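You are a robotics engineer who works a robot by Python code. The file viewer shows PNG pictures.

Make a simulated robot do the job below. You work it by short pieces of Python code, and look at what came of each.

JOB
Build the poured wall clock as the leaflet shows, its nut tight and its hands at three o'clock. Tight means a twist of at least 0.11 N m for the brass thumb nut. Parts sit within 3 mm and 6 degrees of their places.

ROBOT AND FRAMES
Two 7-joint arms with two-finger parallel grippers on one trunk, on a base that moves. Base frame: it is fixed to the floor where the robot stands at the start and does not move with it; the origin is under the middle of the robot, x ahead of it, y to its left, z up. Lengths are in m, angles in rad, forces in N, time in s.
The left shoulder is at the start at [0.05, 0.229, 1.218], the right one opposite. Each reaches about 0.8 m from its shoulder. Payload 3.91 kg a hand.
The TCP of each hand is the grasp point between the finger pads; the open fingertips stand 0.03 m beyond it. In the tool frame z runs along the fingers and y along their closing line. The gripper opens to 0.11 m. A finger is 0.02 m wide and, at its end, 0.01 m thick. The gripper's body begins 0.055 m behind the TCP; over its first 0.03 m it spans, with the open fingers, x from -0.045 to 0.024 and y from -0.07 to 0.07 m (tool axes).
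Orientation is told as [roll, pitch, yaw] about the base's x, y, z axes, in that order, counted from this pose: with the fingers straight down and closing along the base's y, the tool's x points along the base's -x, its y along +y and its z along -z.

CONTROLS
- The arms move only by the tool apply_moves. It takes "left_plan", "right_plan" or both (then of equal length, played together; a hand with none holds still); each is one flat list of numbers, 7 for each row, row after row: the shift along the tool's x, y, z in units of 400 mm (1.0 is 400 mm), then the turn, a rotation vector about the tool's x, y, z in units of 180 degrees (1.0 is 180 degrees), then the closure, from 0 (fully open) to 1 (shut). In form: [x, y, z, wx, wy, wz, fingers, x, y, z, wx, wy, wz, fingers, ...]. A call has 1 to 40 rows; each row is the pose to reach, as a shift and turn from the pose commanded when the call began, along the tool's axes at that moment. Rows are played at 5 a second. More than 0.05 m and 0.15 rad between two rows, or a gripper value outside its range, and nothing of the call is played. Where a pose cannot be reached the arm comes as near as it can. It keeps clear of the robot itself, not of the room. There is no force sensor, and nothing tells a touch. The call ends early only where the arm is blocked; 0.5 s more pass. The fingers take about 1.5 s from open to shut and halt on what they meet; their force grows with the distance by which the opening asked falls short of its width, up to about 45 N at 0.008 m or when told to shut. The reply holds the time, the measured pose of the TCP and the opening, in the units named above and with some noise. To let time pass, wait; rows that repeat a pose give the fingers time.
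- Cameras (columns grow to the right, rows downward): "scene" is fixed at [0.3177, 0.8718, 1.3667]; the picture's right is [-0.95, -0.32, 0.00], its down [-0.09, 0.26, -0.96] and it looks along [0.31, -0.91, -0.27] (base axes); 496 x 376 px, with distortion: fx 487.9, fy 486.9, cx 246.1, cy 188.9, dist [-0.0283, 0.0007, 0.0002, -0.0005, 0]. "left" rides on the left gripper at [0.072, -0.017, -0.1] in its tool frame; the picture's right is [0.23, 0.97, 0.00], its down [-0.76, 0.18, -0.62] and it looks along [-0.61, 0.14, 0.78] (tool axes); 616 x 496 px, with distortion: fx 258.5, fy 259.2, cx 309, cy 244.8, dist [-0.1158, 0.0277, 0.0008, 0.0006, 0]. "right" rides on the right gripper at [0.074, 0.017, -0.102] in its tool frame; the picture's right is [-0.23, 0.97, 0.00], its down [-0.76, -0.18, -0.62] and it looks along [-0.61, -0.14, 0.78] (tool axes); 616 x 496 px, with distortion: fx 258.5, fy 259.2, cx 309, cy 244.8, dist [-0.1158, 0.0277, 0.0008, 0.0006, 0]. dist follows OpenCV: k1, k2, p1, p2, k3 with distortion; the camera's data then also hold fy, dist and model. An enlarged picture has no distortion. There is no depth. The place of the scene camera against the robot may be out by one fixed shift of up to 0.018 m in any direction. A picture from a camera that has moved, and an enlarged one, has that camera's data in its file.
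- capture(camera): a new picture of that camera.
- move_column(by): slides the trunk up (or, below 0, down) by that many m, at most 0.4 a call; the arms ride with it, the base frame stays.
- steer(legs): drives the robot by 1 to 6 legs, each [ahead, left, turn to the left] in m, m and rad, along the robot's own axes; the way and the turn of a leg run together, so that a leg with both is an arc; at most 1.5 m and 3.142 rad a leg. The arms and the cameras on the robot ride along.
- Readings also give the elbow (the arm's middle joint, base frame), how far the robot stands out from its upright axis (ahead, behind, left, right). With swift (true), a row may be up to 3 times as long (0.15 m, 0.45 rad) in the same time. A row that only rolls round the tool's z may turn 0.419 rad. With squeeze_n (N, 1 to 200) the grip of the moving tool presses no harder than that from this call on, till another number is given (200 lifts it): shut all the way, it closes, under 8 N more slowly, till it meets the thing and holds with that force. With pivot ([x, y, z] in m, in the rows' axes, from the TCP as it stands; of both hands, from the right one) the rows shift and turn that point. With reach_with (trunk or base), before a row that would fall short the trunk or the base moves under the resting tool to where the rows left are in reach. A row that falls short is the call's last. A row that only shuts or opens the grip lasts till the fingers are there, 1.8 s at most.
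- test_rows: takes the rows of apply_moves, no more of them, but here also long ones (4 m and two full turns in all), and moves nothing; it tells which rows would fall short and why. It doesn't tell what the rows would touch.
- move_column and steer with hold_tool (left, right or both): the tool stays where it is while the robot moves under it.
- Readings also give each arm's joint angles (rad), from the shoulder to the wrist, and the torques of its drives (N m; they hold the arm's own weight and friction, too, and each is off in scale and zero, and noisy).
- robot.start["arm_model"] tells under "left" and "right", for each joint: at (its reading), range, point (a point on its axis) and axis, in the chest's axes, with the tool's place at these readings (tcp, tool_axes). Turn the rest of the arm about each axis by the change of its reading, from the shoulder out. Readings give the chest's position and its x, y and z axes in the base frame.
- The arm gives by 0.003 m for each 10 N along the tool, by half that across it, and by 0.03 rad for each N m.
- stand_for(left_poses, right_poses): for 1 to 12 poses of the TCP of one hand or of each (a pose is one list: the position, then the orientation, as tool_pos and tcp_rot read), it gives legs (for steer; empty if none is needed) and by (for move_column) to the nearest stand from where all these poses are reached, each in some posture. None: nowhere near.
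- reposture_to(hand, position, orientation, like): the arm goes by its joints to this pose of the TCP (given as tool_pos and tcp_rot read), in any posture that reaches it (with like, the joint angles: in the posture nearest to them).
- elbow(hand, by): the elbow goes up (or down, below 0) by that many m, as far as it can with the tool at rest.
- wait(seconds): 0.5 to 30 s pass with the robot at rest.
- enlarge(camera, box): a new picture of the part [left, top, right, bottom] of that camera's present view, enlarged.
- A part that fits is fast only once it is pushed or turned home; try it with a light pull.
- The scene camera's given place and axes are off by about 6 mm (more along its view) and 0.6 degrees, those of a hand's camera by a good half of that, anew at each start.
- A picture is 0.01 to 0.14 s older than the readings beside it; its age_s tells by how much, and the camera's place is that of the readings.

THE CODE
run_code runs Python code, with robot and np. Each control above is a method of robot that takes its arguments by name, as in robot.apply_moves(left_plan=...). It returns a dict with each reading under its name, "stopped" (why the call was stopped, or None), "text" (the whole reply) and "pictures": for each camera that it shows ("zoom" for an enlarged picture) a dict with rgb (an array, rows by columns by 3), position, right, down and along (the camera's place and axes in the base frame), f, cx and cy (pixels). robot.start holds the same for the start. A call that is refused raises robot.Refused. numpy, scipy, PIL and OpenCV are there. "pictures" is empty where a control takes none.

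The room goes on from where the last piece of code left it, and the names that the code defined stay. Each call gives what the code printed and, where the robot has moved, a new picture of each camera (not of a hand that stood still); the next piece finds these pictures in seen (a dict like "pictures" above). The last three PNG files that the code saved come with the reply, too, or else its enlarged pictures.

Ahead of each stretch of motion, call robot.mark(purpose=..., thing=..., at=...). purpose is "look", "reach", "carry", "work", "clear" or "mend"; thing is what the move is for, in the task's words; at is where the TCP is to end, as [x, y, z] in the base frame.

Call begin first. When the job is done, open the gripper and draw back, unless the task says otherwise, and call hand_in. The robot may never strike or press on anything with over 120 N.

Request:
begin()

```text
The code runs in /workdir/runs/start0.
time: 0.0
left_tool_pos: [0.4136, -0.0503, 1.2136]
left_tcp_rot: [0.0, 0.0, 0.0]
left_grip_width: 0.1101
left_joint angles: [1.866, 0.061, -1.335, 1.389, 1.826, -1.864, 1.401]
left_joint torques: [11.82, 1.37, 6.19, -1.63, -0.01, -0.02, 0.01]
left_elbow: [0.3472, 0.23, 1.3137]
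right_tool_pos: [0.3415, -0.4703, 1.161]
right_tcp_rot: [0.0, 0.001, 0.0]
right_grip_width: 0.1101
right_joint angles: [0.138, 2.199, -0.22, 1.847, 2.166, -1.372, 0.099]
right_joint torques: [5.36, 9.53, 5.48, -2.8, -0.07, 0.0, -0.01]
right_elbow: [0.0451, -0.4803, 1.3972]
trunk travel left (down, up): [-0.438, 0.065]
robot x, y, heading: [-0.0025, 0.0021, 0.003]
stands out: [0.458, 0.295, 0.295, 0.546]
chest position: [-0.0002, 0.0002, 1.2183]
chest axes: [[1.0, 0.0, 0.0], [0.0, 1.0, 0.0], [0.0, 0.0, 1.0]]
at 0 s; pictures: scene, right, left
```

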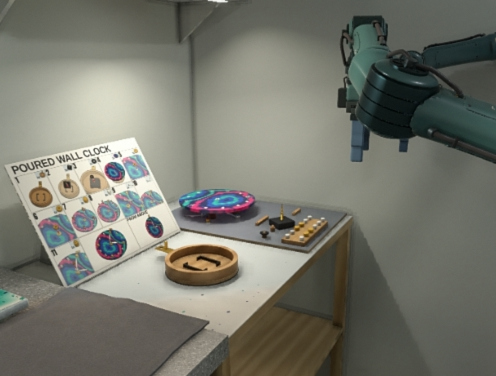

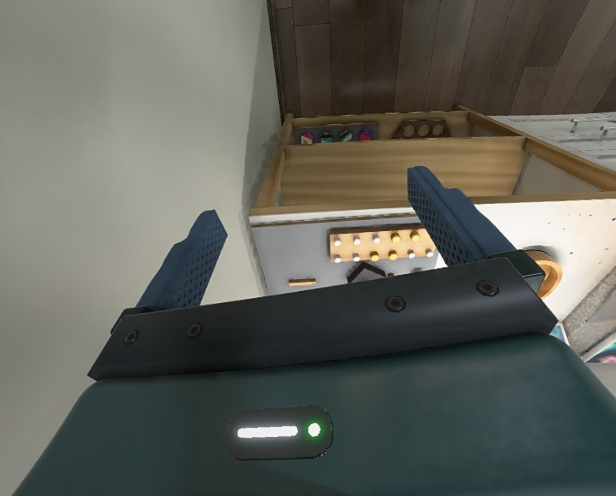

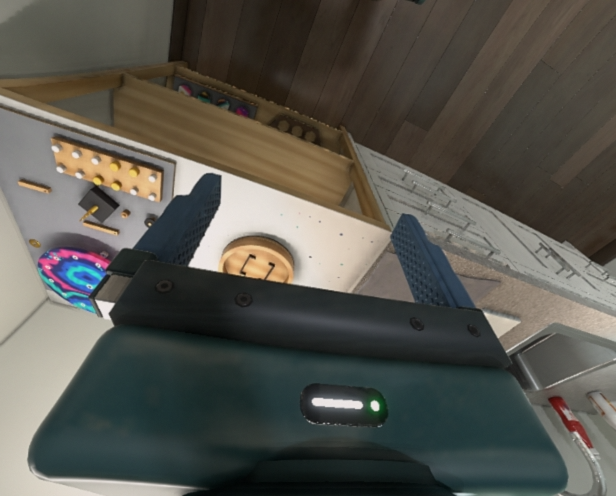

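```python
from PIL import Image
import cv2, json
print(robot.start.keys())
print(robot.start['arm_model'])
for k,v in robot.start['pictures'].items():
    print(k,{a:b for a,b in v.items() if a!='rgb'})
r=robot.enlarge(camera='scene',box=[0,130,190,295])
print(r.keys()); print(r['text']); z=r['pictures']['zoom']; print(z['rgb'].shape,{a:b for a,b in z.items() if a!='rgb'})
r=robot.enlarge(camera='scene',box=[160,175,350,295])
```

```text
dict_keys(['stopped', 'text', 'time', 'left_tool_pos', 'left_tcp_rot', 'left_grip_width', 'left_joint angles', 'left_joint torques', 'left_elbow', 'right_tool_pos', 'right_tcp_rot', 'right_grip_width', 'right_joint angles', 'right_joint torques', 'right_elbow', 'trunk travel left (down, up)', 'robot x, y, heading', 'stands out', 'chest position', 'chest axes', 'pictures', 'arm_model'])
{'left': {'at': [1.86506, 0.06144, -1.335, 1.38893, 1.82561, -1.86454, 1.4008], 'range': [[-1.15192, 2.96706], [-0.40143, 2.56563], [-2.56563, 2.56563], [0.03491, 2.51327], [-2.86234, 2.86234], [-2.00713, 2.00713], [-3.00197, 3.00197]], 'point': [[0.05, 0.1646, 0.0], [0.05, 0.229, 0.0], [0.1388, 0.2347, 0.0269], [0.3459, 0.2286, 0.0945], [0.3803, 0.1428, 0.1271], [0.4134, -0.0497, 0.1862], [0.4134, -0.0497, 0.1312]], 'axis': [[0.0, -1.0, 0.0], [-0.29, 0.0, 0.957], [-0.9552, -0.0613, -0.2894], [0.2957, -0.2332, -0.9264], [-0.1623, 0.9434, -0.2893], [-0.9855, -0.1695, 0.0002], [0.0002, -0.0003, 1.0]], 'slides': [False, False, False, False, False, False, False], 'tcp': [0.4134, -0.0496, -0.0038], 'tool_axes': [[-1.0, -0.0003, 0.0002], [-0.0003, 1.0, 0.0003], [-0.0002, 0.0003, -1.0]]}, 'right': {'at': [0.1384, 2.19999, -0.21956, 1.84621, 2.16613, -1.37253, 0.09879], 'range': [[-1.15192, 2.96706], [-0.40143, 2.56563], [-2.56563, 2.56563], [0.03491, 2.51327], [-2.86234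, 2.86234], [-2.00713, 2.00713], [-3.00197, 3.00197]], 'point': [[0.05, -0.1646, 0.0], [0.05, -0.229, 0.0], [0.0425, -0.3042, 0.0542], [0.0447, -0.4822, 0.1799], [0.1422, -0.4892, 0.172], [0.3412, -0.4695, 0.1318], [0.3412, -0.4695, 0.0768]], 'axis': [[0.0, -1.0, 0.0], [-0.9904, 0.0, -0.1379], [-0.0812, -0.8085, 0.5828], [0.1069, 0.5743, 0.8116], [0.9757, 0.0966, -0.1968], [0.0986, -0.9951, 0.0002], [0.0002, -0.0002, -1.0]], 'slides': [False, False, False, False, False, False, False], 'tcp': [0.3412, -0.4695, -0.0582], 'tool_axes': [[-1.0, 0.0001, -0.0002], [0.0001, 1.0, -0.0002], [0.0002, -0.0002, -1.0]]}}
scene {'position': array([0.3177, 0.8718, 1.3667]), 'right': array([-0.9465, -0.3226,  0.    ]), 'down': array([-0.0871,  0.2556, -0.9629]), 'along': array([ 0.3106, -0.9114, -0.27  ]), 'f': 487.9, 'cx': 246.1, 'cy': 188.9, 'fy': 486.9, 'dist': array([-0.0283,  0.0007,  0.0002, -0.0005,  0.    ]), 'model': 'radial', 'age_s': 0.022}
right {'position': array([ 0.2677, -0.4521,  1.2596]), 'right': array([ 2.287e-01,  9.735e-01, -6.000e-04]), 'down': array([ 0.7612, -0.1783,  0.6236]), 'along': array([ 0.6069, -0.1431, -0.7817]), 'f': 258.5, 'cx': 309.0, 'cy': 244.8, 'fy': 259.2, 'dist': array([-0.1158,  0.0277,  0.0008,  0.0006,  0.    ]), 'model': 'radial', 'age_s': 0.019}
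left {'position': array([ 0.3411, -0.0678,  1.3133]), 'right': array([-0.2291,  0.9734,  0.0012]), 'down': array([0.7612, 0.1784, 0.6235]), 'along': array([ 0.6067,  0.1438, -0.7819]), 'f': 258.5, 'cx': 309.0, 'cy': 244.8, 'fy': 259.2, 'dist': array([-0.1158,  0.0277,  0.0008,  0.0006,  0.    ]), 'model': 'radial', 'age_s': 0.048}
dict_keys(['stopped', 'text', '2.25 times; it has an f, cx and cy of its own', 'pictures'])
2.25 times; it has an f, cx and cy of its own
(375, 496, 3) {'position': array([0.3177, 0.8718, 1.3667]), 'right': array([-0.9465, -0.3226,  0.    ]), 'down': array([-0.0871,  0.2556, -0.9629]), 'along': array([ 0.3106, -0.9114, -0.27  ]), 'f': 1098.9, 'cx': 576.3, 'cy': 133.8, 'age_s': 0.022}
at 0 s; pictures: 002_zoom.png, 003_zoom.png
```

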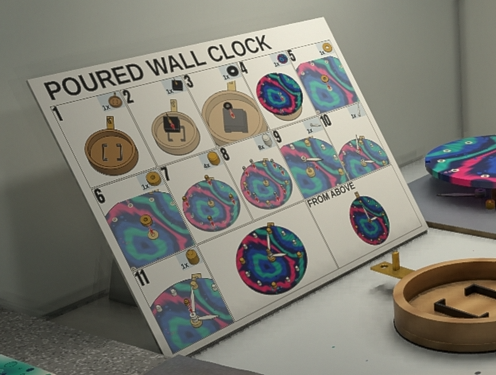

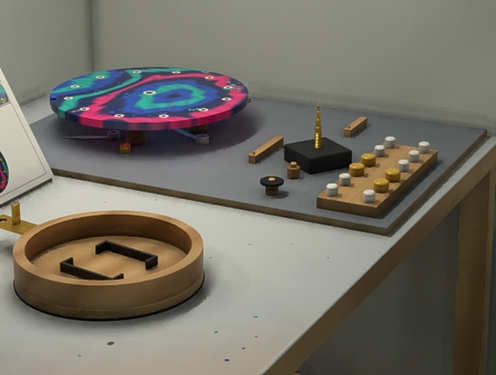

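```python
def zoom(cam,box,name=None,up=2):
    r=robot.enlarge(camera=cam,box=[int(b) for b in box]); z=r['pictures']['zoom']
    if name:
        im=Image.fromarray(z['rgb']); im=im.resize((im.width*up,im.height*up),Image.LANCZOS); im.save(name)
    return z
Z={}
Z['l1']=zoom('scene',[10,150,92,212],'a.png')
Z['l2']=zoom('scene',[75,138,157,200],'b.png')
Z['l3']=zoom('scene',[30,195,112,257],'c.png')
```

```text
at 0 s; pictures: a.png, b.png, c.png
```

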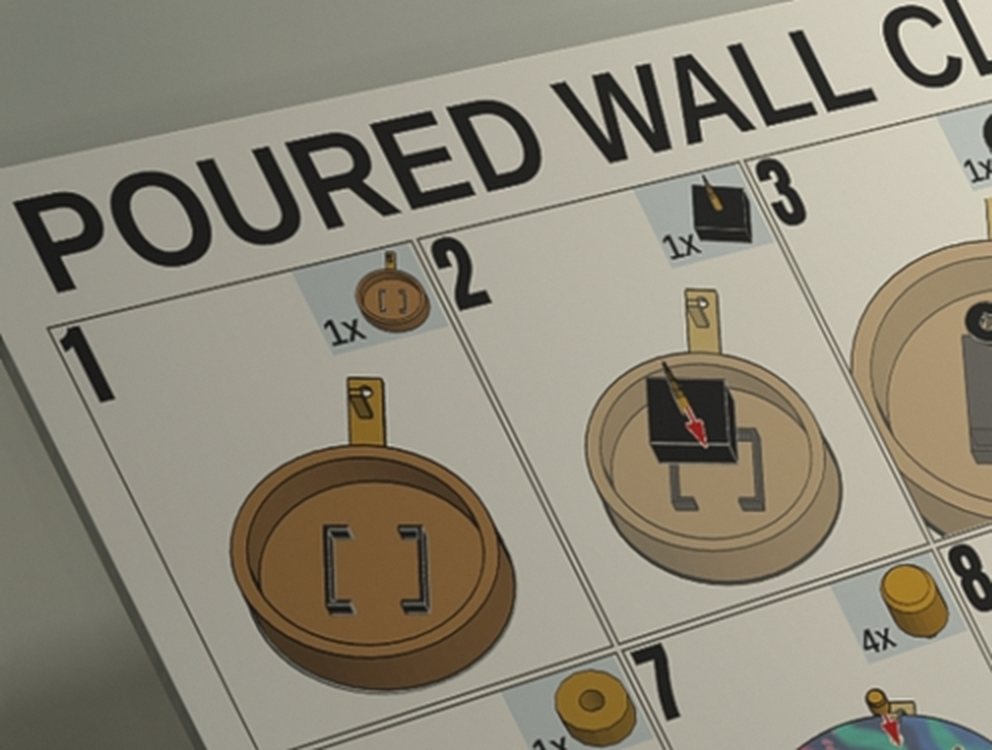

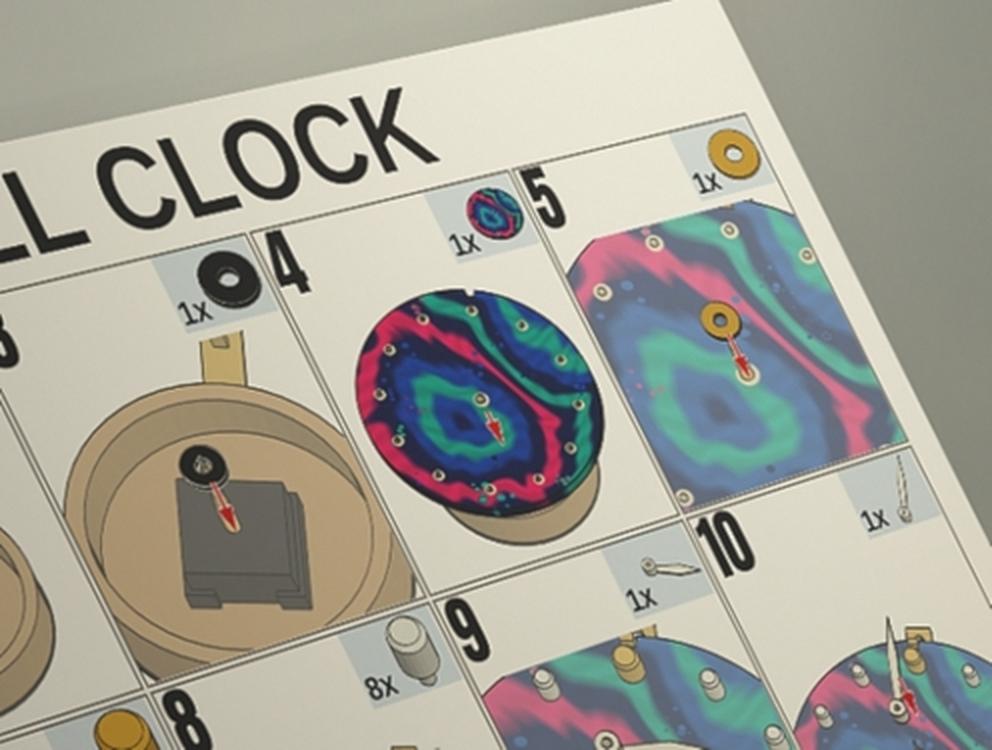

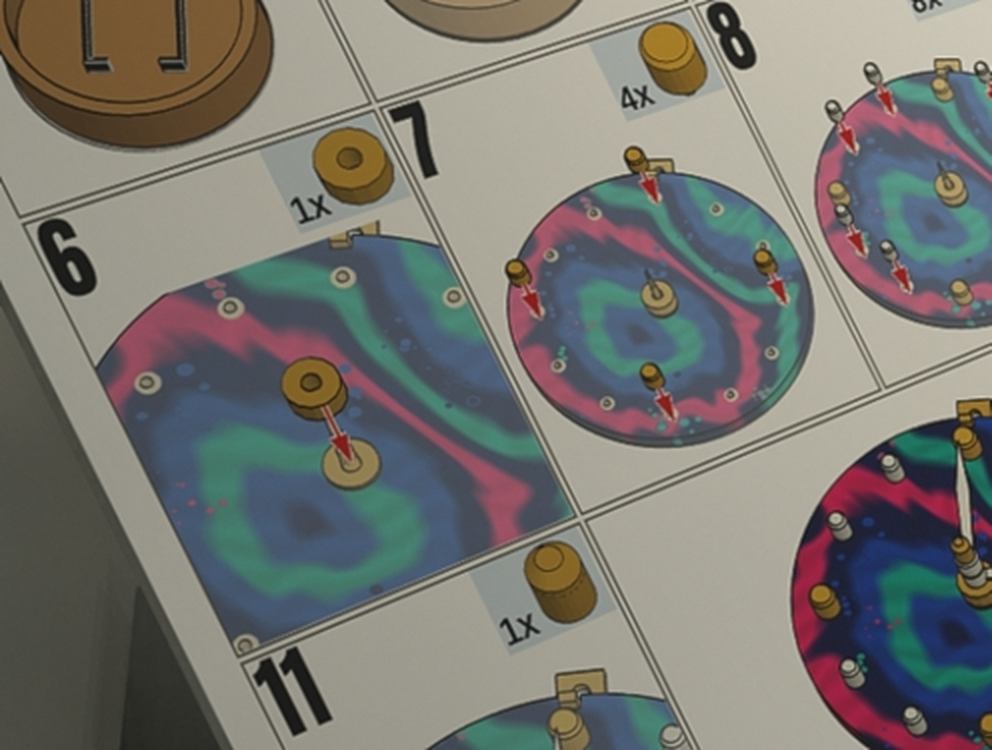

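```python
Z['l4']=zoom('scene',[95,178,177,240],'a.png')
Z['l5']=zoom('scene',[48,230,130,292],'b.png')
Z['l6']=zoom('scene',[92,205,174,267],'c.png')
```

```text
at 0 s; pictures: a.png, b.png, c.png
```

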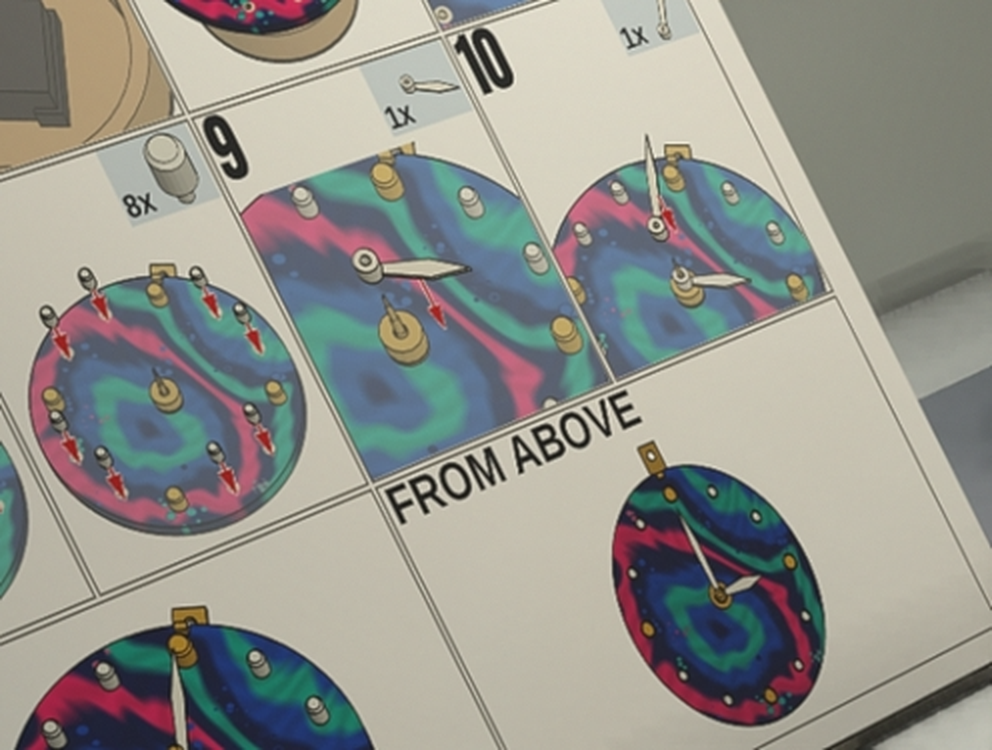

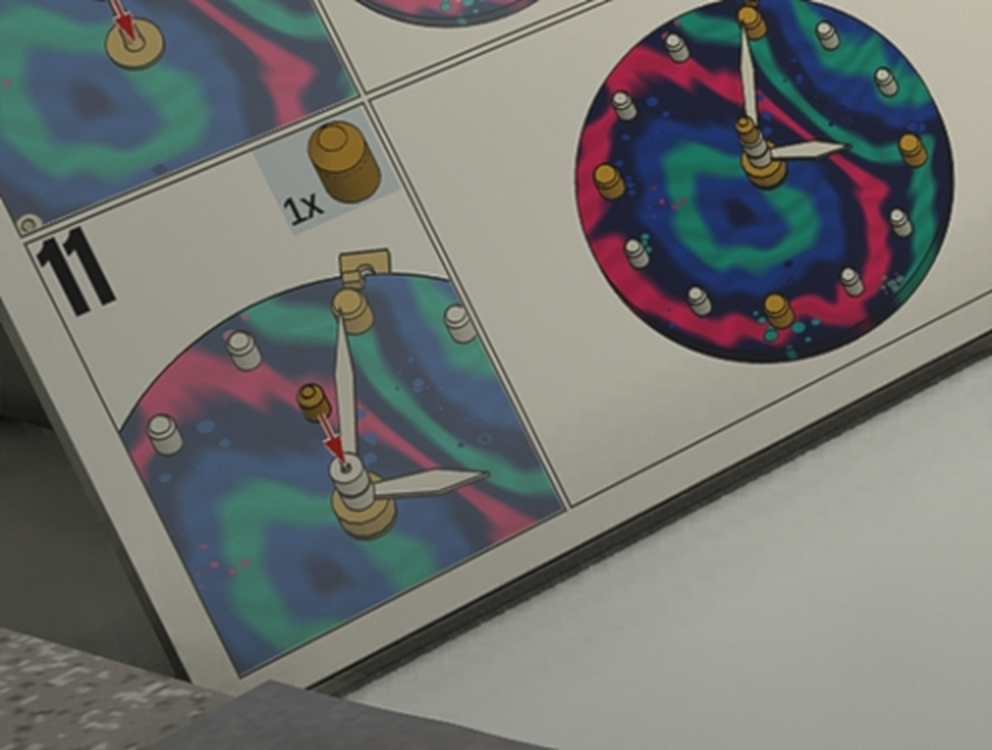

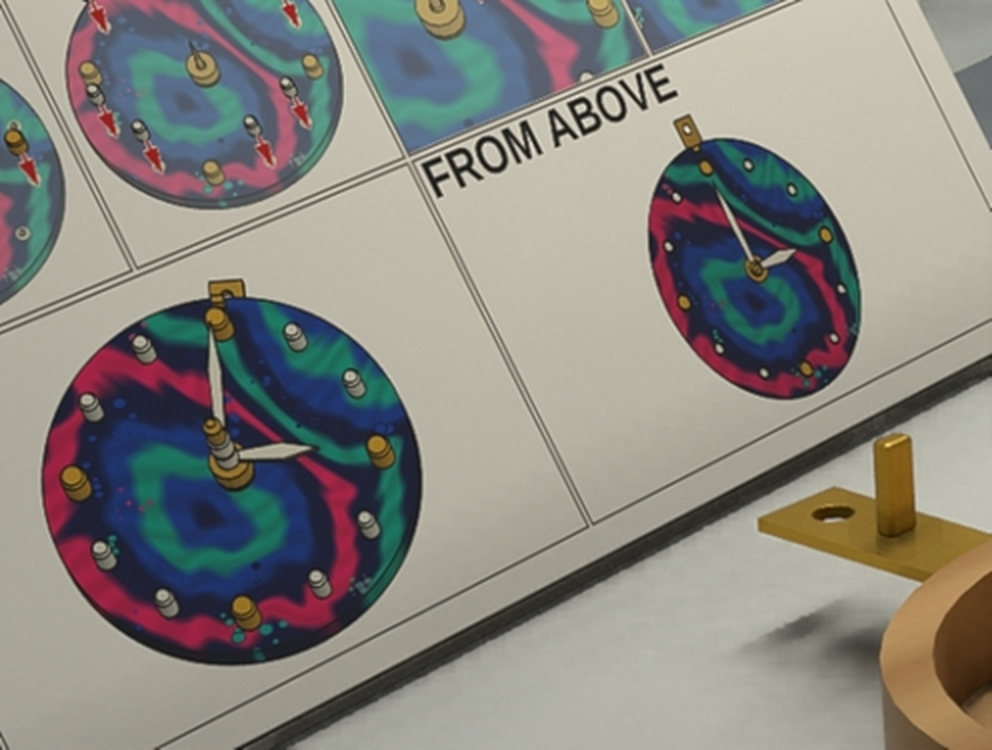

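```python
Z['p1']=zoom('scene',[250,195,332,257],'a.png')
Z['p2']=zoom('scene',[176,178,258,240],'b.png')
Z['p3']=zoom('scene',[156,232,244,298],'c.png')
```

```text
at 0 s; pictures: a.png, b.png, c.png
```

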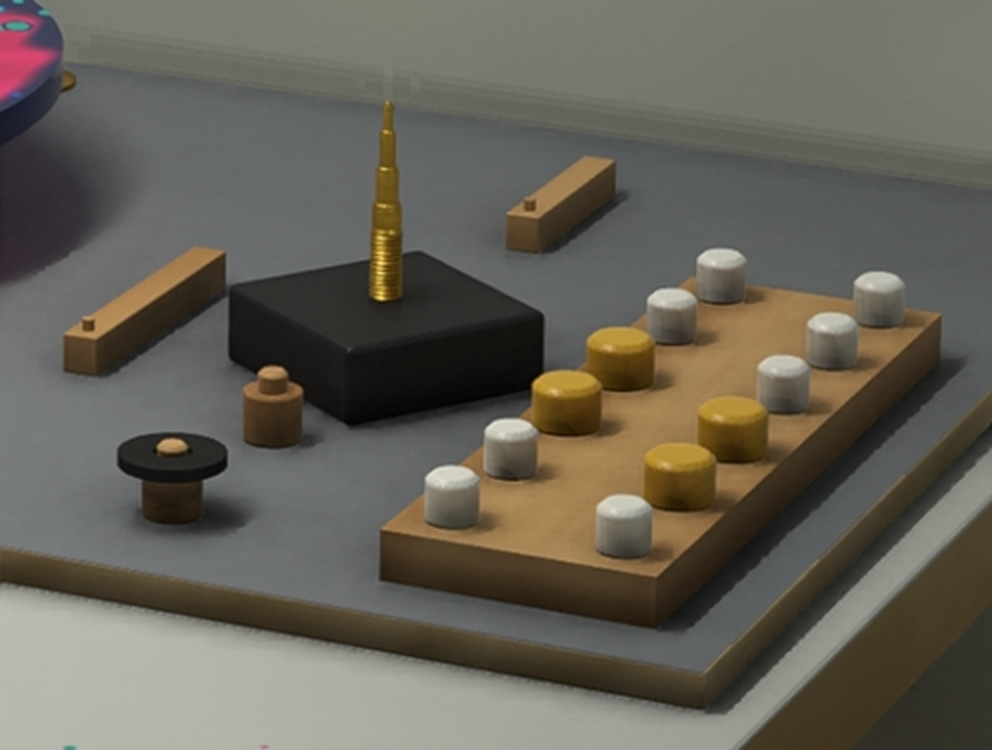

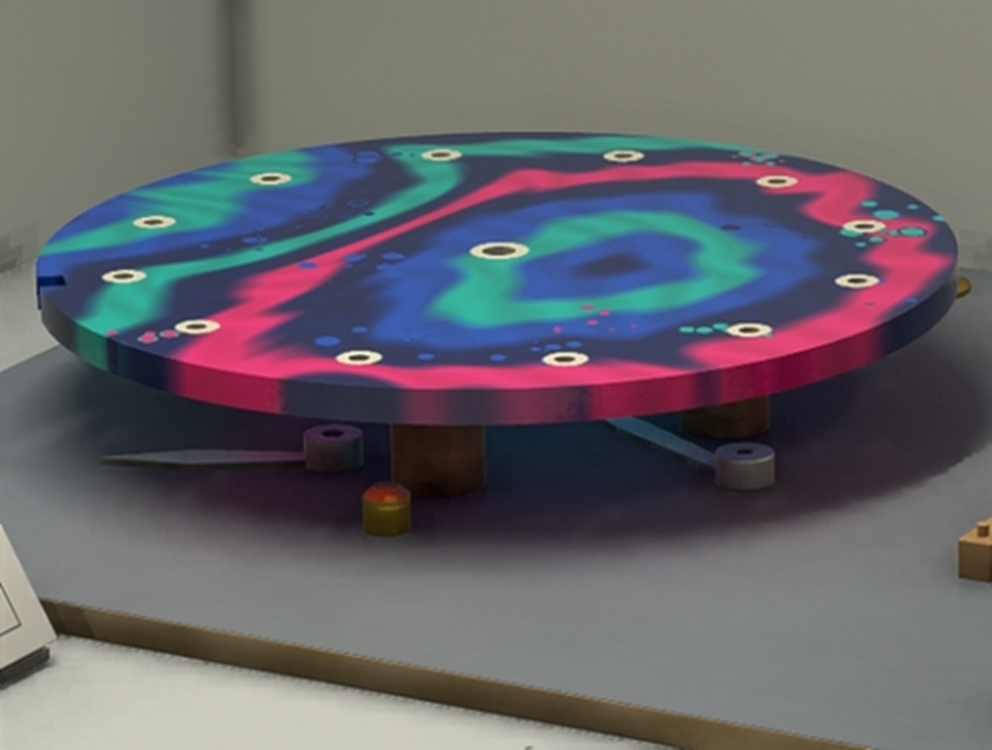

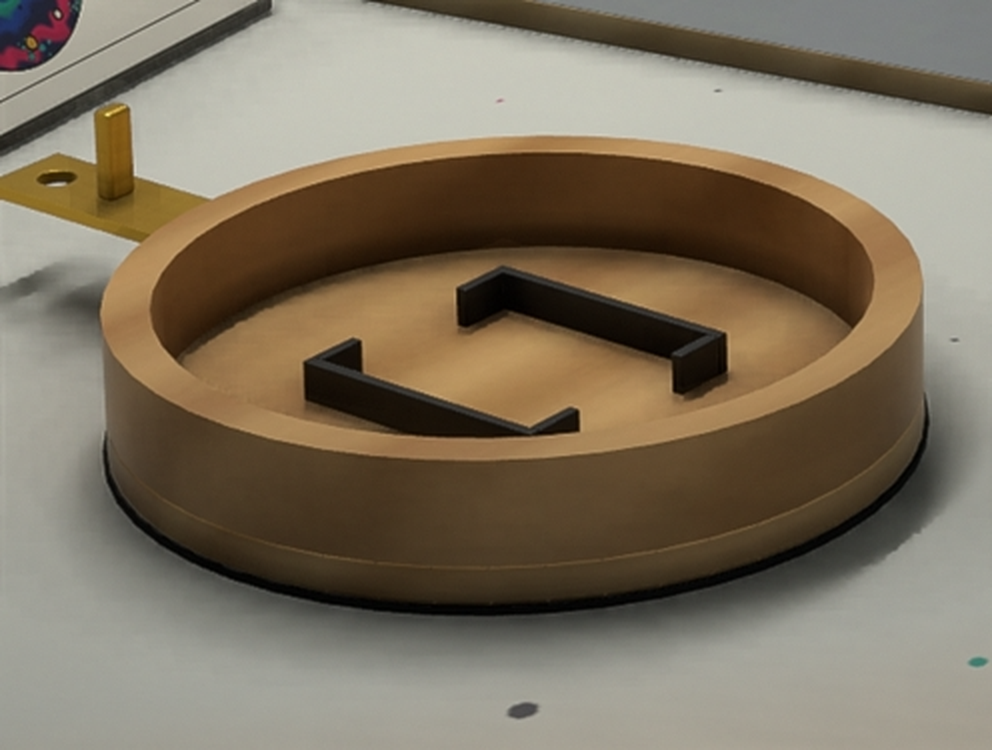

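```python
Z['h1']=zoom('left',[10,120,180,257],'a.png')
Z['h2']=zoom('left',[10,210,130,320],'b.png')
Z['h3']=zoom('right',[280,205,450,300],'c.png')
```

```text
at 0 s; pictures: a.png, b.png, c.png
```

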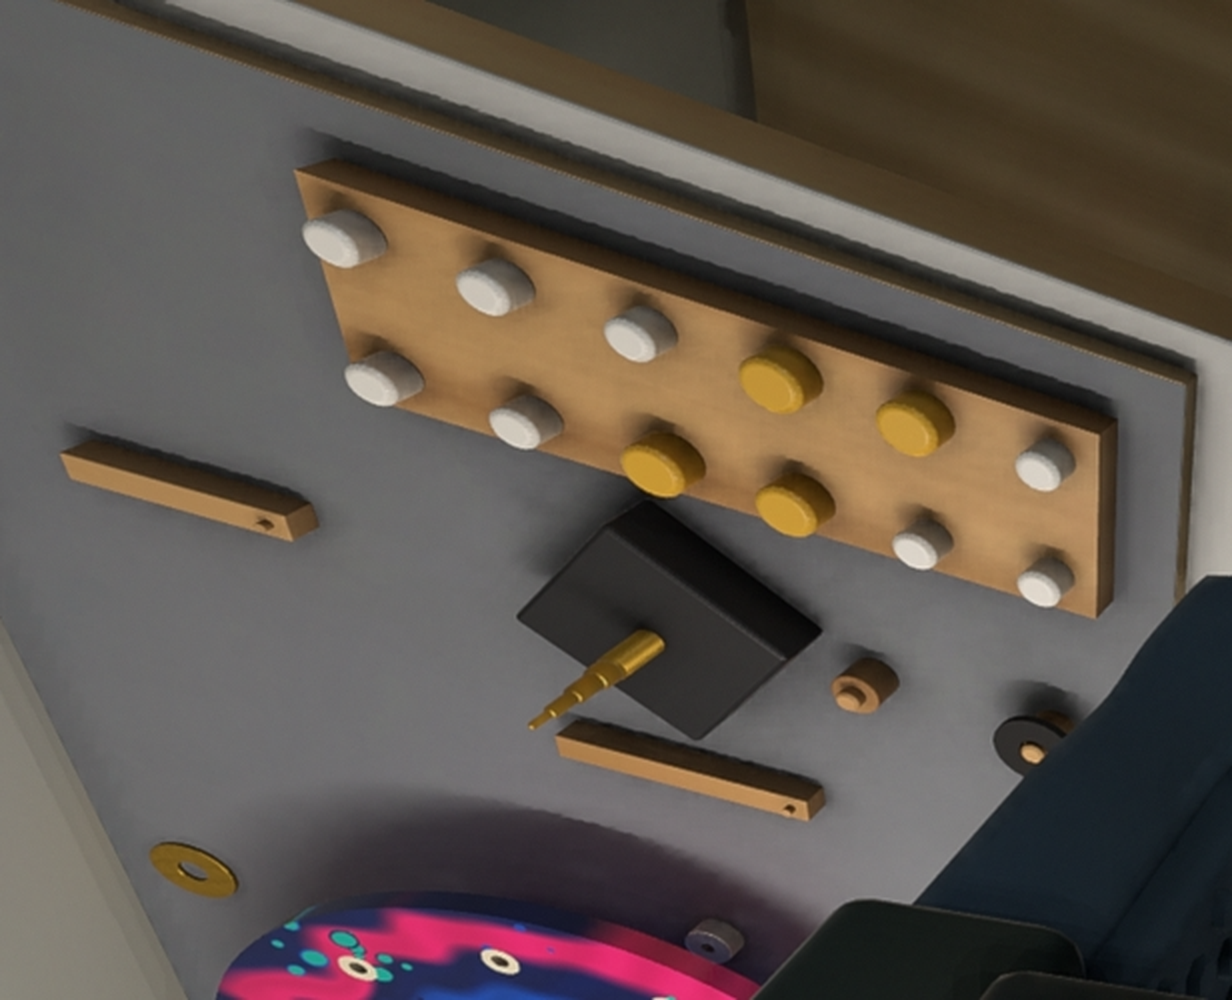

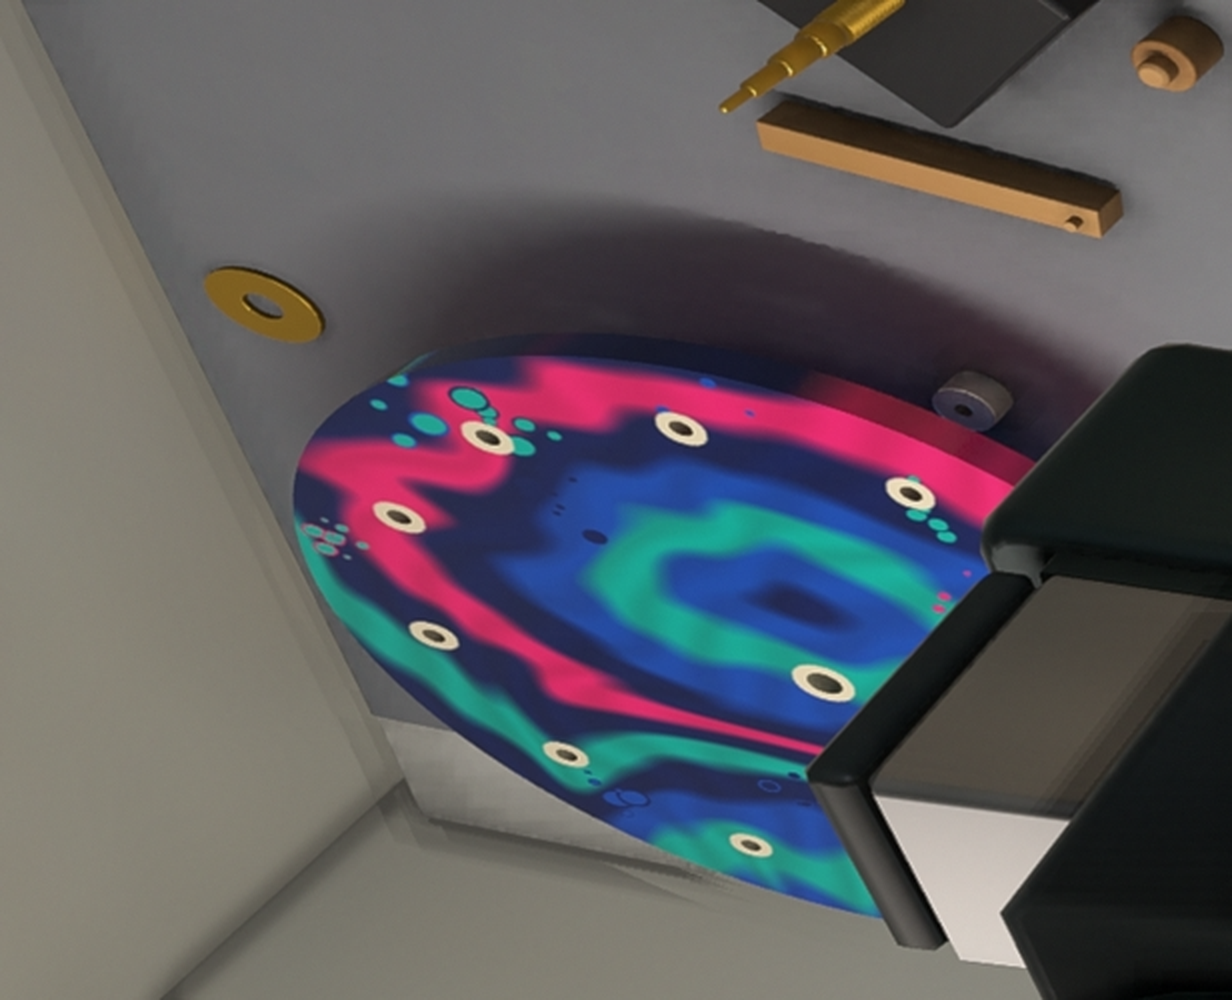

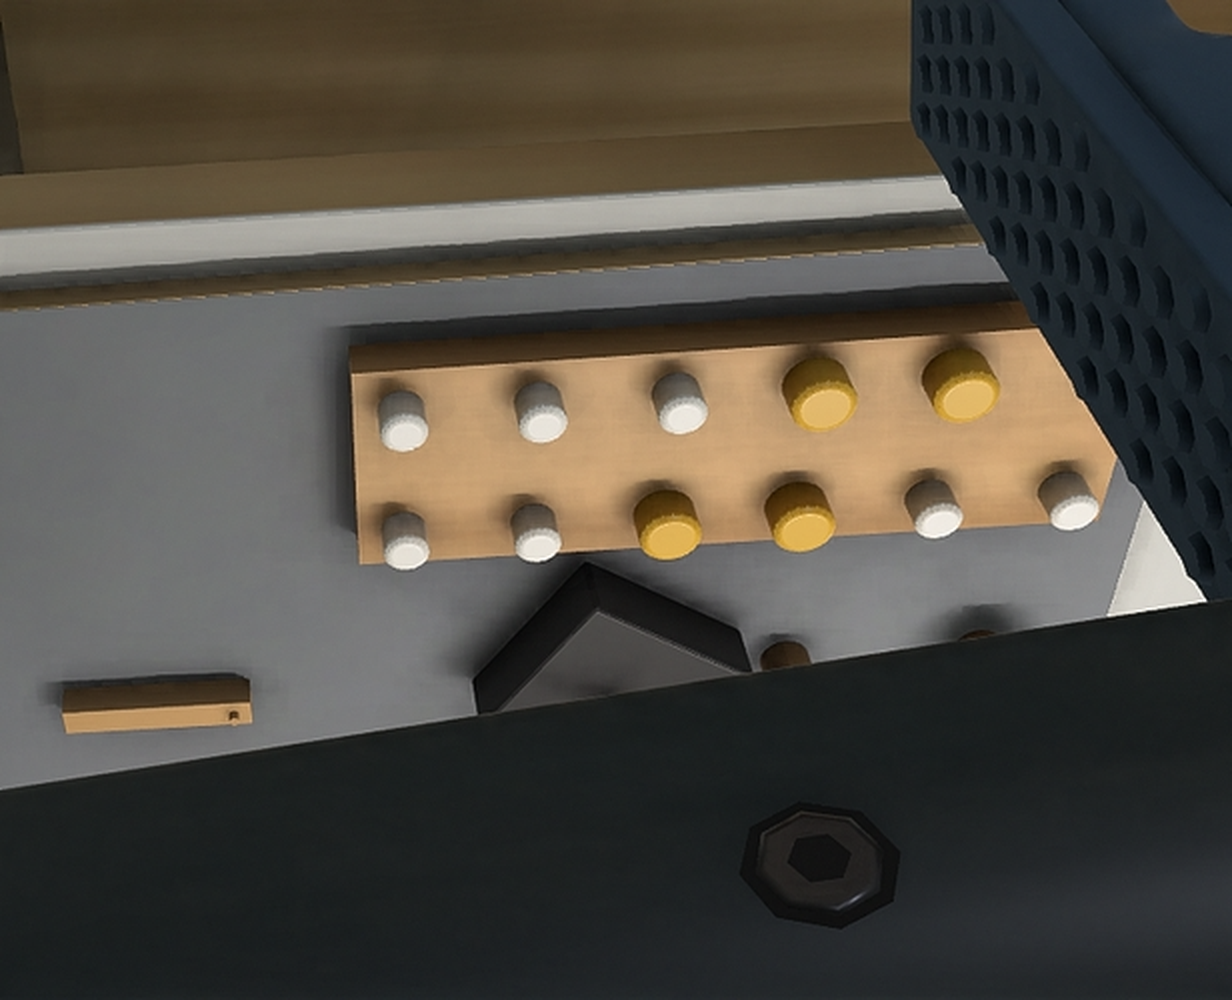

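```python
from scipy.spatial.transform import Rotation as Rot
from scipy.optimize import least_squares
np.set_printoptions(precision=4,suppress=True,linewidth=160)
def Kof(p): return np.array([[p['f'],0,p['cx']],[0,p.get('fy',p['f']),p['cy']],[0,0,1.]])
def Rof(p):
    M=np.array([p['right'],p['down'],p['along']],float).T
    U,S,Vt=np.linalg.svd(M); return U@Vt
def ray(p,u,v):
    if 'dist' in p and p['dist'] is not None:
        xy=cv2.undistortPointsIter(np.array([[[u,v]]],float),Kof(p),np.array(p['dist'],float),None,None,(3,50,1e-9))[0,0]
    else:
        xy=np.array([(u-p['cx'])/p['f'],(v-p['cy'])/p.get('fy',p['f'])])
    d=Rof(p)@np.array([xy[0],xy[1],1.]); return np.array(p['position'],float),d/np.linalg.norm(d)
def proj(p,P):
    P=np.atleast_2d(P); c=(P-np.array(p['position']))@Rof(p)
    d=np.array(p['dist'],float) if 'dist' in p and p['dist'] is not None else np.zeros(5)
    uv=cv2.projectPoints(c.reshape(-1,1,3),np.zeros(3),np.zeros(3),Kof(p),d)[0].reshape(-1,2)
    return uv if len(uv)>1 else uv[0]
def onz(p,u,v,z):
    o,d=ray(p,u,v); return o+d*(z-o[2])/d[2]
def tri(obs):
    A=np.zeros((3,3));b=np.zeros(3);rs=[ray(*o) for o in obs]
    for o,d in rs:
        M=np.eye(3)-np.outer(d,d);A+=M;b+=M@o
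    P=np.linalg.solve(A,b)
    return P,np.array([np.linalg.norm(np.cross(P-o,d)) for o,d in rs])
def h(p,u,v,up=2): return (p,(u+.5)/up-.5,(v+.5)/up-.5)
for k in Z: print(k,Z[k]['rgb'].shape,Z[k]['f'],Z[k]['cx'],Z[k]['cy'])
sc=[(623,505),(680,457),(732,410),(783,365),(831,322),(878,281),(451,477),(510,429),(566,383),(620,340),(671,298),(720,258)]
le=[(1040,470),(910,429),(773,385),(630,338),(482,292),(329,243),(1040,586),(915,550),(787,512),(653,471),(514,427),(370,383)]
ri=[None,(966,398),(824,409),(683,416),(543,425),(404,433),(1073,512),(938,521),(804,529),(671,538),(538,545),(406,554)]
for a,b,c in zip(sc,le,ri):
    ob=[h(Z['p1'],*a),h(Z['h1'],*b)]+([h(Z['h3'],*c)] if c else [])
    print(*tri(ob), tri(ob[1:])[0] if c else '')
print('shaft tip',tri([h(Z['p1'],389,101),h(Z['h1'],531,727)]))
print('shaft base',tri([h(Z['p1'],386,294),h(Z['h1'],650,645)]))
print('rub',tri([h(Z['p1'],172,443),h(Z['h1'],1031,753)]))
print('post',tri([h(Z['p1'],272,370),h(Z['h1'],845,699)]))
print('dial c',tri([h(Z['p2'],498,250),h(Z['h2'],823,683)]))
print('dial 6',tri([h(Z['p2'],862,227),h(Z['h2'],487,438)]))
print('dial 3',tri([h(Z['p2'],440,155),h(Z['h2'],565,754)]))
print('hub',tri([h(Z['p2'],745,452),h(Z['h2'],962,410)]))
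print('mat corner',tri([h(Z['p1'],706,677),h(Z['h1'],1190,381)]))
```

```text
l1 (375, 496, 3) 2909.8 1417.0 235.2
l2 (375, 496, 3) 2932.9 1031.8 307.8
l3 (375, 496, 3) 2918.5 1299.5 -36.2
l4 (375, 496, 3) 2936.6 911.9 66.0
l5 (375, 496, 3) 2921.3 1192.3 -246.9
l6 (375, 496, 3) 2932.9 929.3 -97.0
p1 (375, 496, 3) 2944.4 -23.6 -37.2
p2 (375, 496, 3) 2944.4 423.6 65.7
p3 (375, 496, 3) 2742.1 507.4 -241.9
h1 (500, 616, 3) 763.9 1008.9 441.0
h2 (500, 616, 3) 1038.4 1372.2 159.8
h3 (500, 616, 3) 906.4 102.2 222.3
[ 0.567  -0.2897  0.9105] [0.0054 0.0054] 
[ 0.5662 -0.3301  0.9061] [0.0078 0.006  0.0042] [ 0.5747 -0.3305  0.9004]
[ 0.5617 -0.3638  0.9059] [0.008  0.006  0.0044] [ 0.5703 -0.3647  0.9001]
[ 0.5566 -0.3976  0.9055] [0.0078 0.0061 0.0041] [ 0.5652 -0.3991  0.8995]
[ 0.552  -0.4314  0.9052] [0.008  0.0064 0.0039] [ 0.5608 -0.4336  0.899 ]
[ 0.5472 -0.4653  0.9048] [0.0082 0.0067 0.0038] [ 0.5563 -0.4682  0.8981]
[ 0.61   -0.3027  0.9062] [0.0068 0.0051 0.0042] [ 0.6182 -0.3027  0.9013]
[ 0.6054 -0.3362  0.9061] [0.0073 0.0056 0.0042] [ 0.6141 -0.3367  0.9008]
[ 0.6007 -0.3696  0.9059] [0.0076 0.0061 0.0042] [ 0.61   -0.3707  0.9   ]
[ 0.5959 -0.4032  0.9056] [0.0079 0.0062 0.0043] [ 0.6054 -0.405   0.8996]
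[ 0.591  -0.437   0.9051] [0.0078 0.0062 0.0042] [ 0.6006 -0.4395  0.8988]
[ 0.5864 -0.471   0.9048] [0.0079 0.0064 0.0044] [ 0.5963 -0.4742  0.898 ]
shaft tip (array([ 0.6501, -0.4094,  0.9578]), array([0.0051, 0.0051]))
shaft base (array([ 0.6512, -0.4107,  0.91  ]), array([0.0062, 0.0062]))
rub (array([ 0.6728, -0.3107,  0.9045]), array([0.0047, 0.0047]))
post (array([ 0.6646, -0.3635,  0.9044]), array([0.0047, 0.0047]))
dial c (array([ 0.8747, -0.4763,  0.9305]), array([0.0041, 0.0041]))
dial 6 (array([ 0.7927, -0.5249,  0.9314]), array([0.0049, 0.0049]))
dial 3 (array([ 0.9243, -0.5567,  0.9299]), array([0.0042, 0.0042]))
hub (array([ 0.7959, -0.4423,  0.8956]), array([0.005, 0.005]))
mat corner (array([ 0.5421, -0.2575,  0.8872]), array([0.0059, 0.0059]))
at 0 s; pictures: none, as the robot has not moved
```

```python
import time
r=robot.capture(camera='left'); print(r.keys()); print(r['text'])
for i in range(4):
    p=robot.capture(camera='left')['pictures']['left']; print(p['position'],p['along'],p['right'])
Z['h4']=zoom('left',[195,205,315,305],'a.png')
Z['s1']=zoom('scene',[0,0,250,190],'b.png')
Z['s2']=zoom('scene',[130,160,380,350],'c.png')
```

```text
dict_keys(['stopped', 'text', 'taken', 'pictures'])
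taken
[ 0.3411 -0.0678  1.3133] [ 0.6067  0.1438 -0.7819] [-0.2291  0.9734  0.0012]
[ 0.3411 -0.0678  1.3133] [ 0.6067  0.1438 -0.7819] [-0.2291  0.9734  0.0012]
[ 0.3411 -0.0678  1.3133] [ 0.6067  0.1438 -0.7819] [-0.2291  0.9734  0.0012]
[ 0.3411 -0.0678  1.3133] [ 0.6067  0.1438 -0.7819] [-0.2291  0.9734  0.0012]
at 0 s; pictures: a.png, b.png, c.png
```

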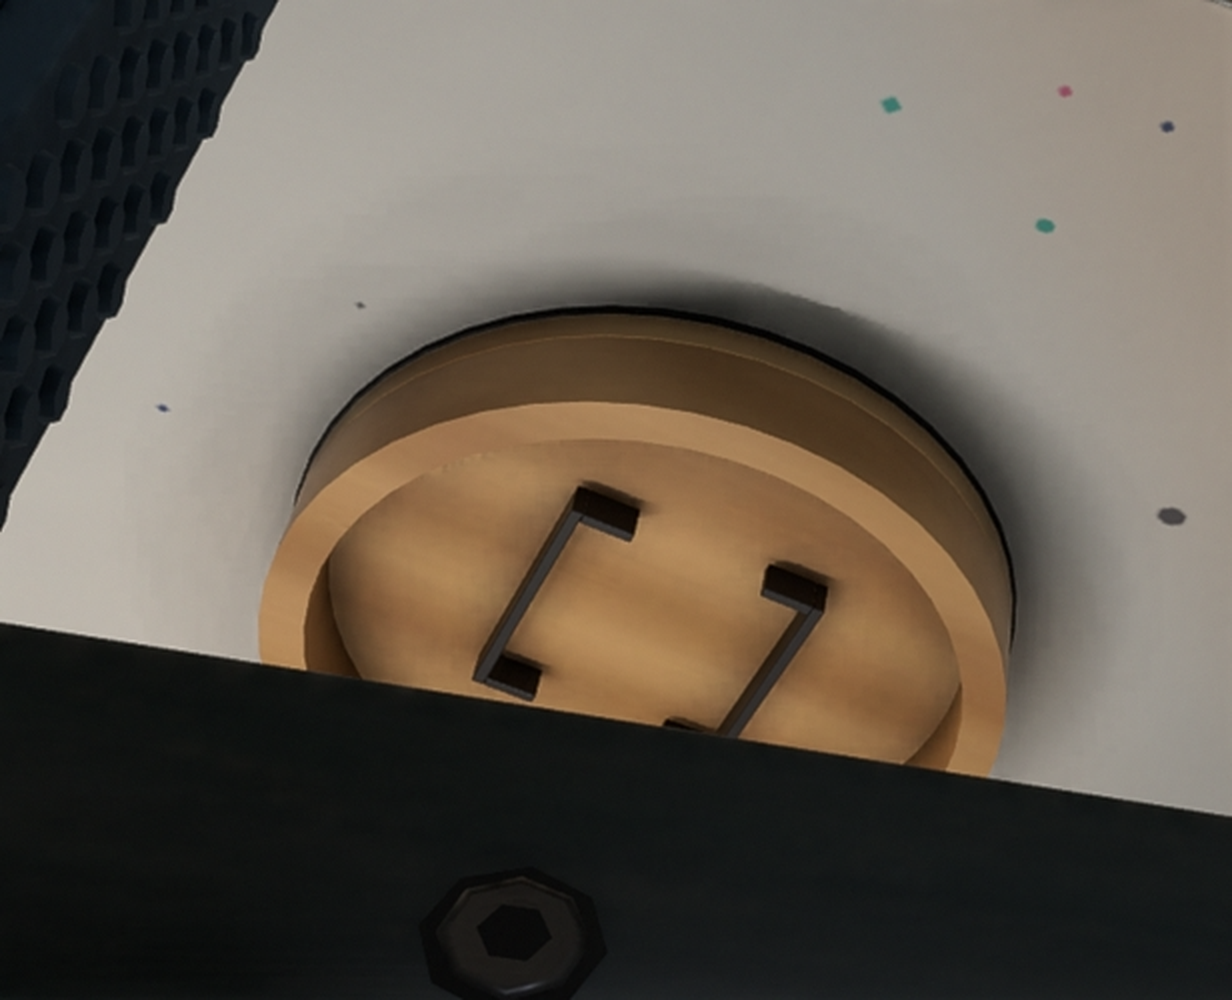

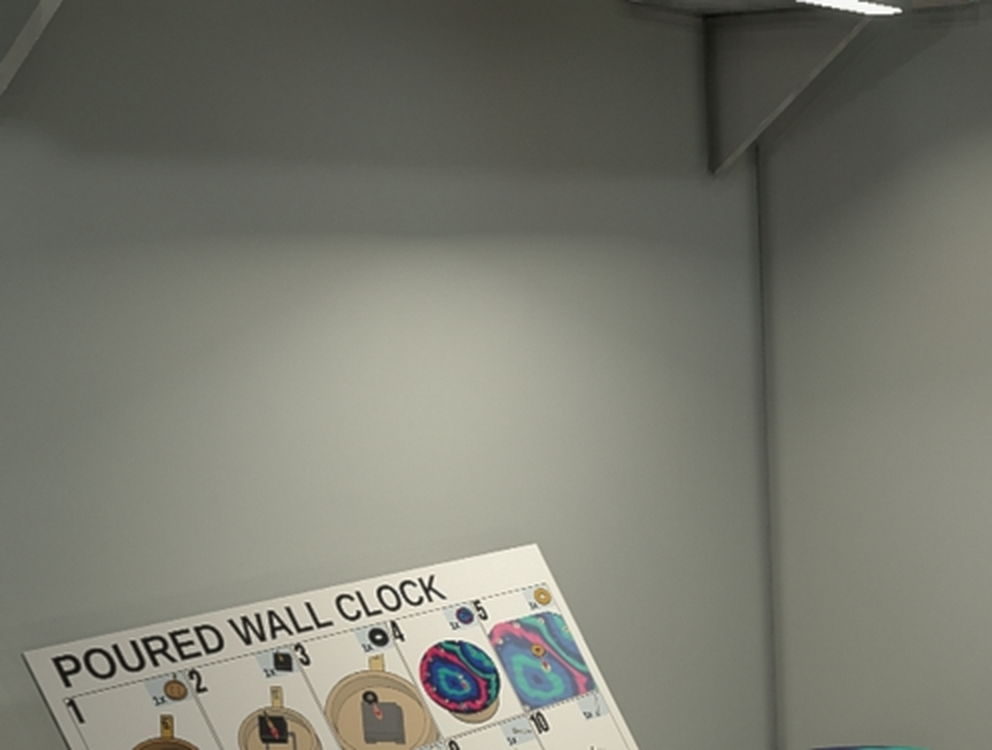

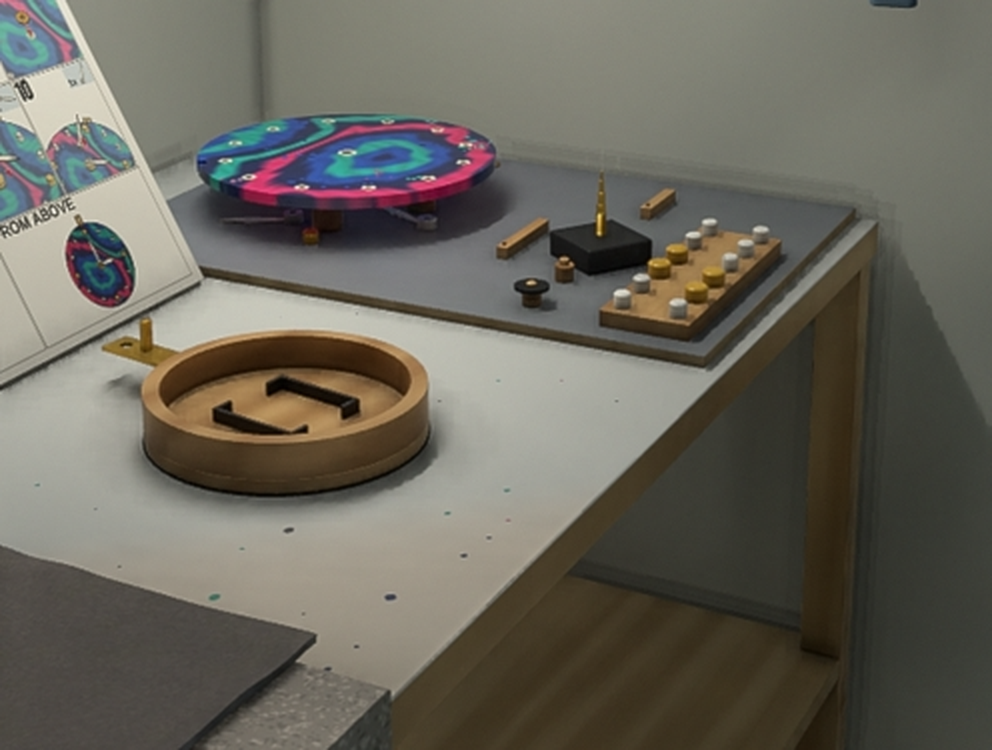

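```python
S0=robot.start['pictures']['scene'];L0=robot.start['pictures']['left'];R0=robot.start['pictures']['right']
# bracket top outer corners
print('br near right',tri([h(Z['p3'],727,334),h(Z['h4'],575,510)]))
print('br far right',tri([h(Z['p3'],502,267),h(Z['h4'],474,679)]))
print('br near left',tri([h(Z['p3'],530,436),h(Z['h4'],826,612)]))
print('spot',tri([h(Z['p3'],522,710),h(Z['h4'],1171,516)]))
print('spot',tri([h(Z['p3'],977,662),h(Z['h4'],891,104)]))
print('spot',tri([h(Z['p3'],954,340),h(Z['h4'],360,305)]))
zt=0.88
for n,uv in dict(edge1=(400,697),edge2=(876,222),leaf=(203,279),leaf2=(0,388),corner=(262,150)).items(): print(n,onz(*h(Z['s2'],*uv),zt))
print('rim',[onz(*h(Z['p3'],*uv),0.915) for uv in [(101,315),(922,275),(470,460),(560,136)]])
print('pin base',onz(*h(Z['p3'],115,196),0.905),'pin top',onz(*h(Z['p3'],113,106),0.93))
print('washer',onz(*h(Z['h2'],263,305),0.887))
print('wall',onz(*h(Z['h2'],20,0),0.88),onz(*h(Z['h2'],405,780),0.88))
print('cap',onz(*h(Z['p2'],386,527),0.887),'hub1',onz(*h(Z['p2'],333,463),0.887),'tip1',onz(*h(Z['p2'],103,460),0.889),'hub2',onz(*h(Z['p2'],745,482),0.887))
print('post',onz(*h(Z['p2'],438,484),0.887),onz(*h(Z['p2'],725,427),0.887))
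print('notch',onz(*h(Z['p2'],50,280),0.93))
# shelf: intersect with the back wall
n=np.array([np.cos(-.133),np.sin(-.133),0]); c=onz(*h(Z['s2'],262,150),zt)
for uv in [(705,15),(712,175),(630,0)]:
    o,d=ray(*h(Z['s1'],*uv)); t=(c-o)@n/(d@n); print('shelf',o+t*d)
```

```text
br near right (array([ 0.7184, -0.1083,  0.8964]), array([0.0043, 0.0043]))
br far right (array([ 0.7771, -0.1265,  0.8956]), array([0.0038, 0.0038]))
br near left (array([ 0.7374, -0.0506,  0.8957]), array([0.0038, 0.0038]))
spot (array([0.7077, 0.0225, 0.8767]), array([0.0039, 0.0039]))
spot (array([ 0.6386, -0.0574,  0.8528]), array([0.0045, 0.0045]))
spot (array([ 0.6869, -0.1598,  0.8779]), array([0.0048, 0.0048]))
edge1 [0.5891 0.1606 0.88  ]
edge2 [ 0.4681 -0.5794  0.88  ]
leaf [ 0.9114 -0.2945  0.88  ]
leaf2 [ 0.9455 -0.0794  0.88  ]
corner [ 1.0058 -0.6033  0.88  ]
rim [array([ 0.8196, -0.0317,  0.915 ]), array([ 0.6703, -0.1036,  0.915 ]), array([0.7218, 0.0056, 0.915 ]), array([ 0.7701, -0.1488,  0.915 ])]
pin base [ 0.8576 -0.1088  0.905 ] pin top [ 0.8521 -0.0997  0.93  ]
washer [ 0.8146 -0.6202  0.887 ]
wall [ 0.7303 -0.6397  0.88  ] [ 1.0352 -0.6813  0.88  ]
cap [ 0.861  -0.3739  0.887 ] hub1 [ 0.8926 -0.414   0.887 ] tip1 [ 0.9457 -0.3921  0.889 ] hub2 [ 0.7896 -0.4336  0.887 ]
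post [ 0.8614 -0.4076  0.887 ] [ 0.809  -0.4725  0.887 ]
notch [ 0.9658 -0.4065  0.93  ]
shelf [ 1.0149 -0.5354  1.5134]
shelf [ 1.0146 -0.5371  1.3957]
shelf [ 1.0276 -0.4406  1.5155]
at 0 s; pictures: none, as the robot has not moved
```

```python
Z['h5']=zoom('left',[160,0,480,200],'a.png')
Z['s3']=zoom('scene',[320,10,496,170],'b.png')
Z['h6']=zoom('right',[200,0,520,257],'c.png')
```

```text
at 0 s; pictures: a.png, b.png, c.png
```

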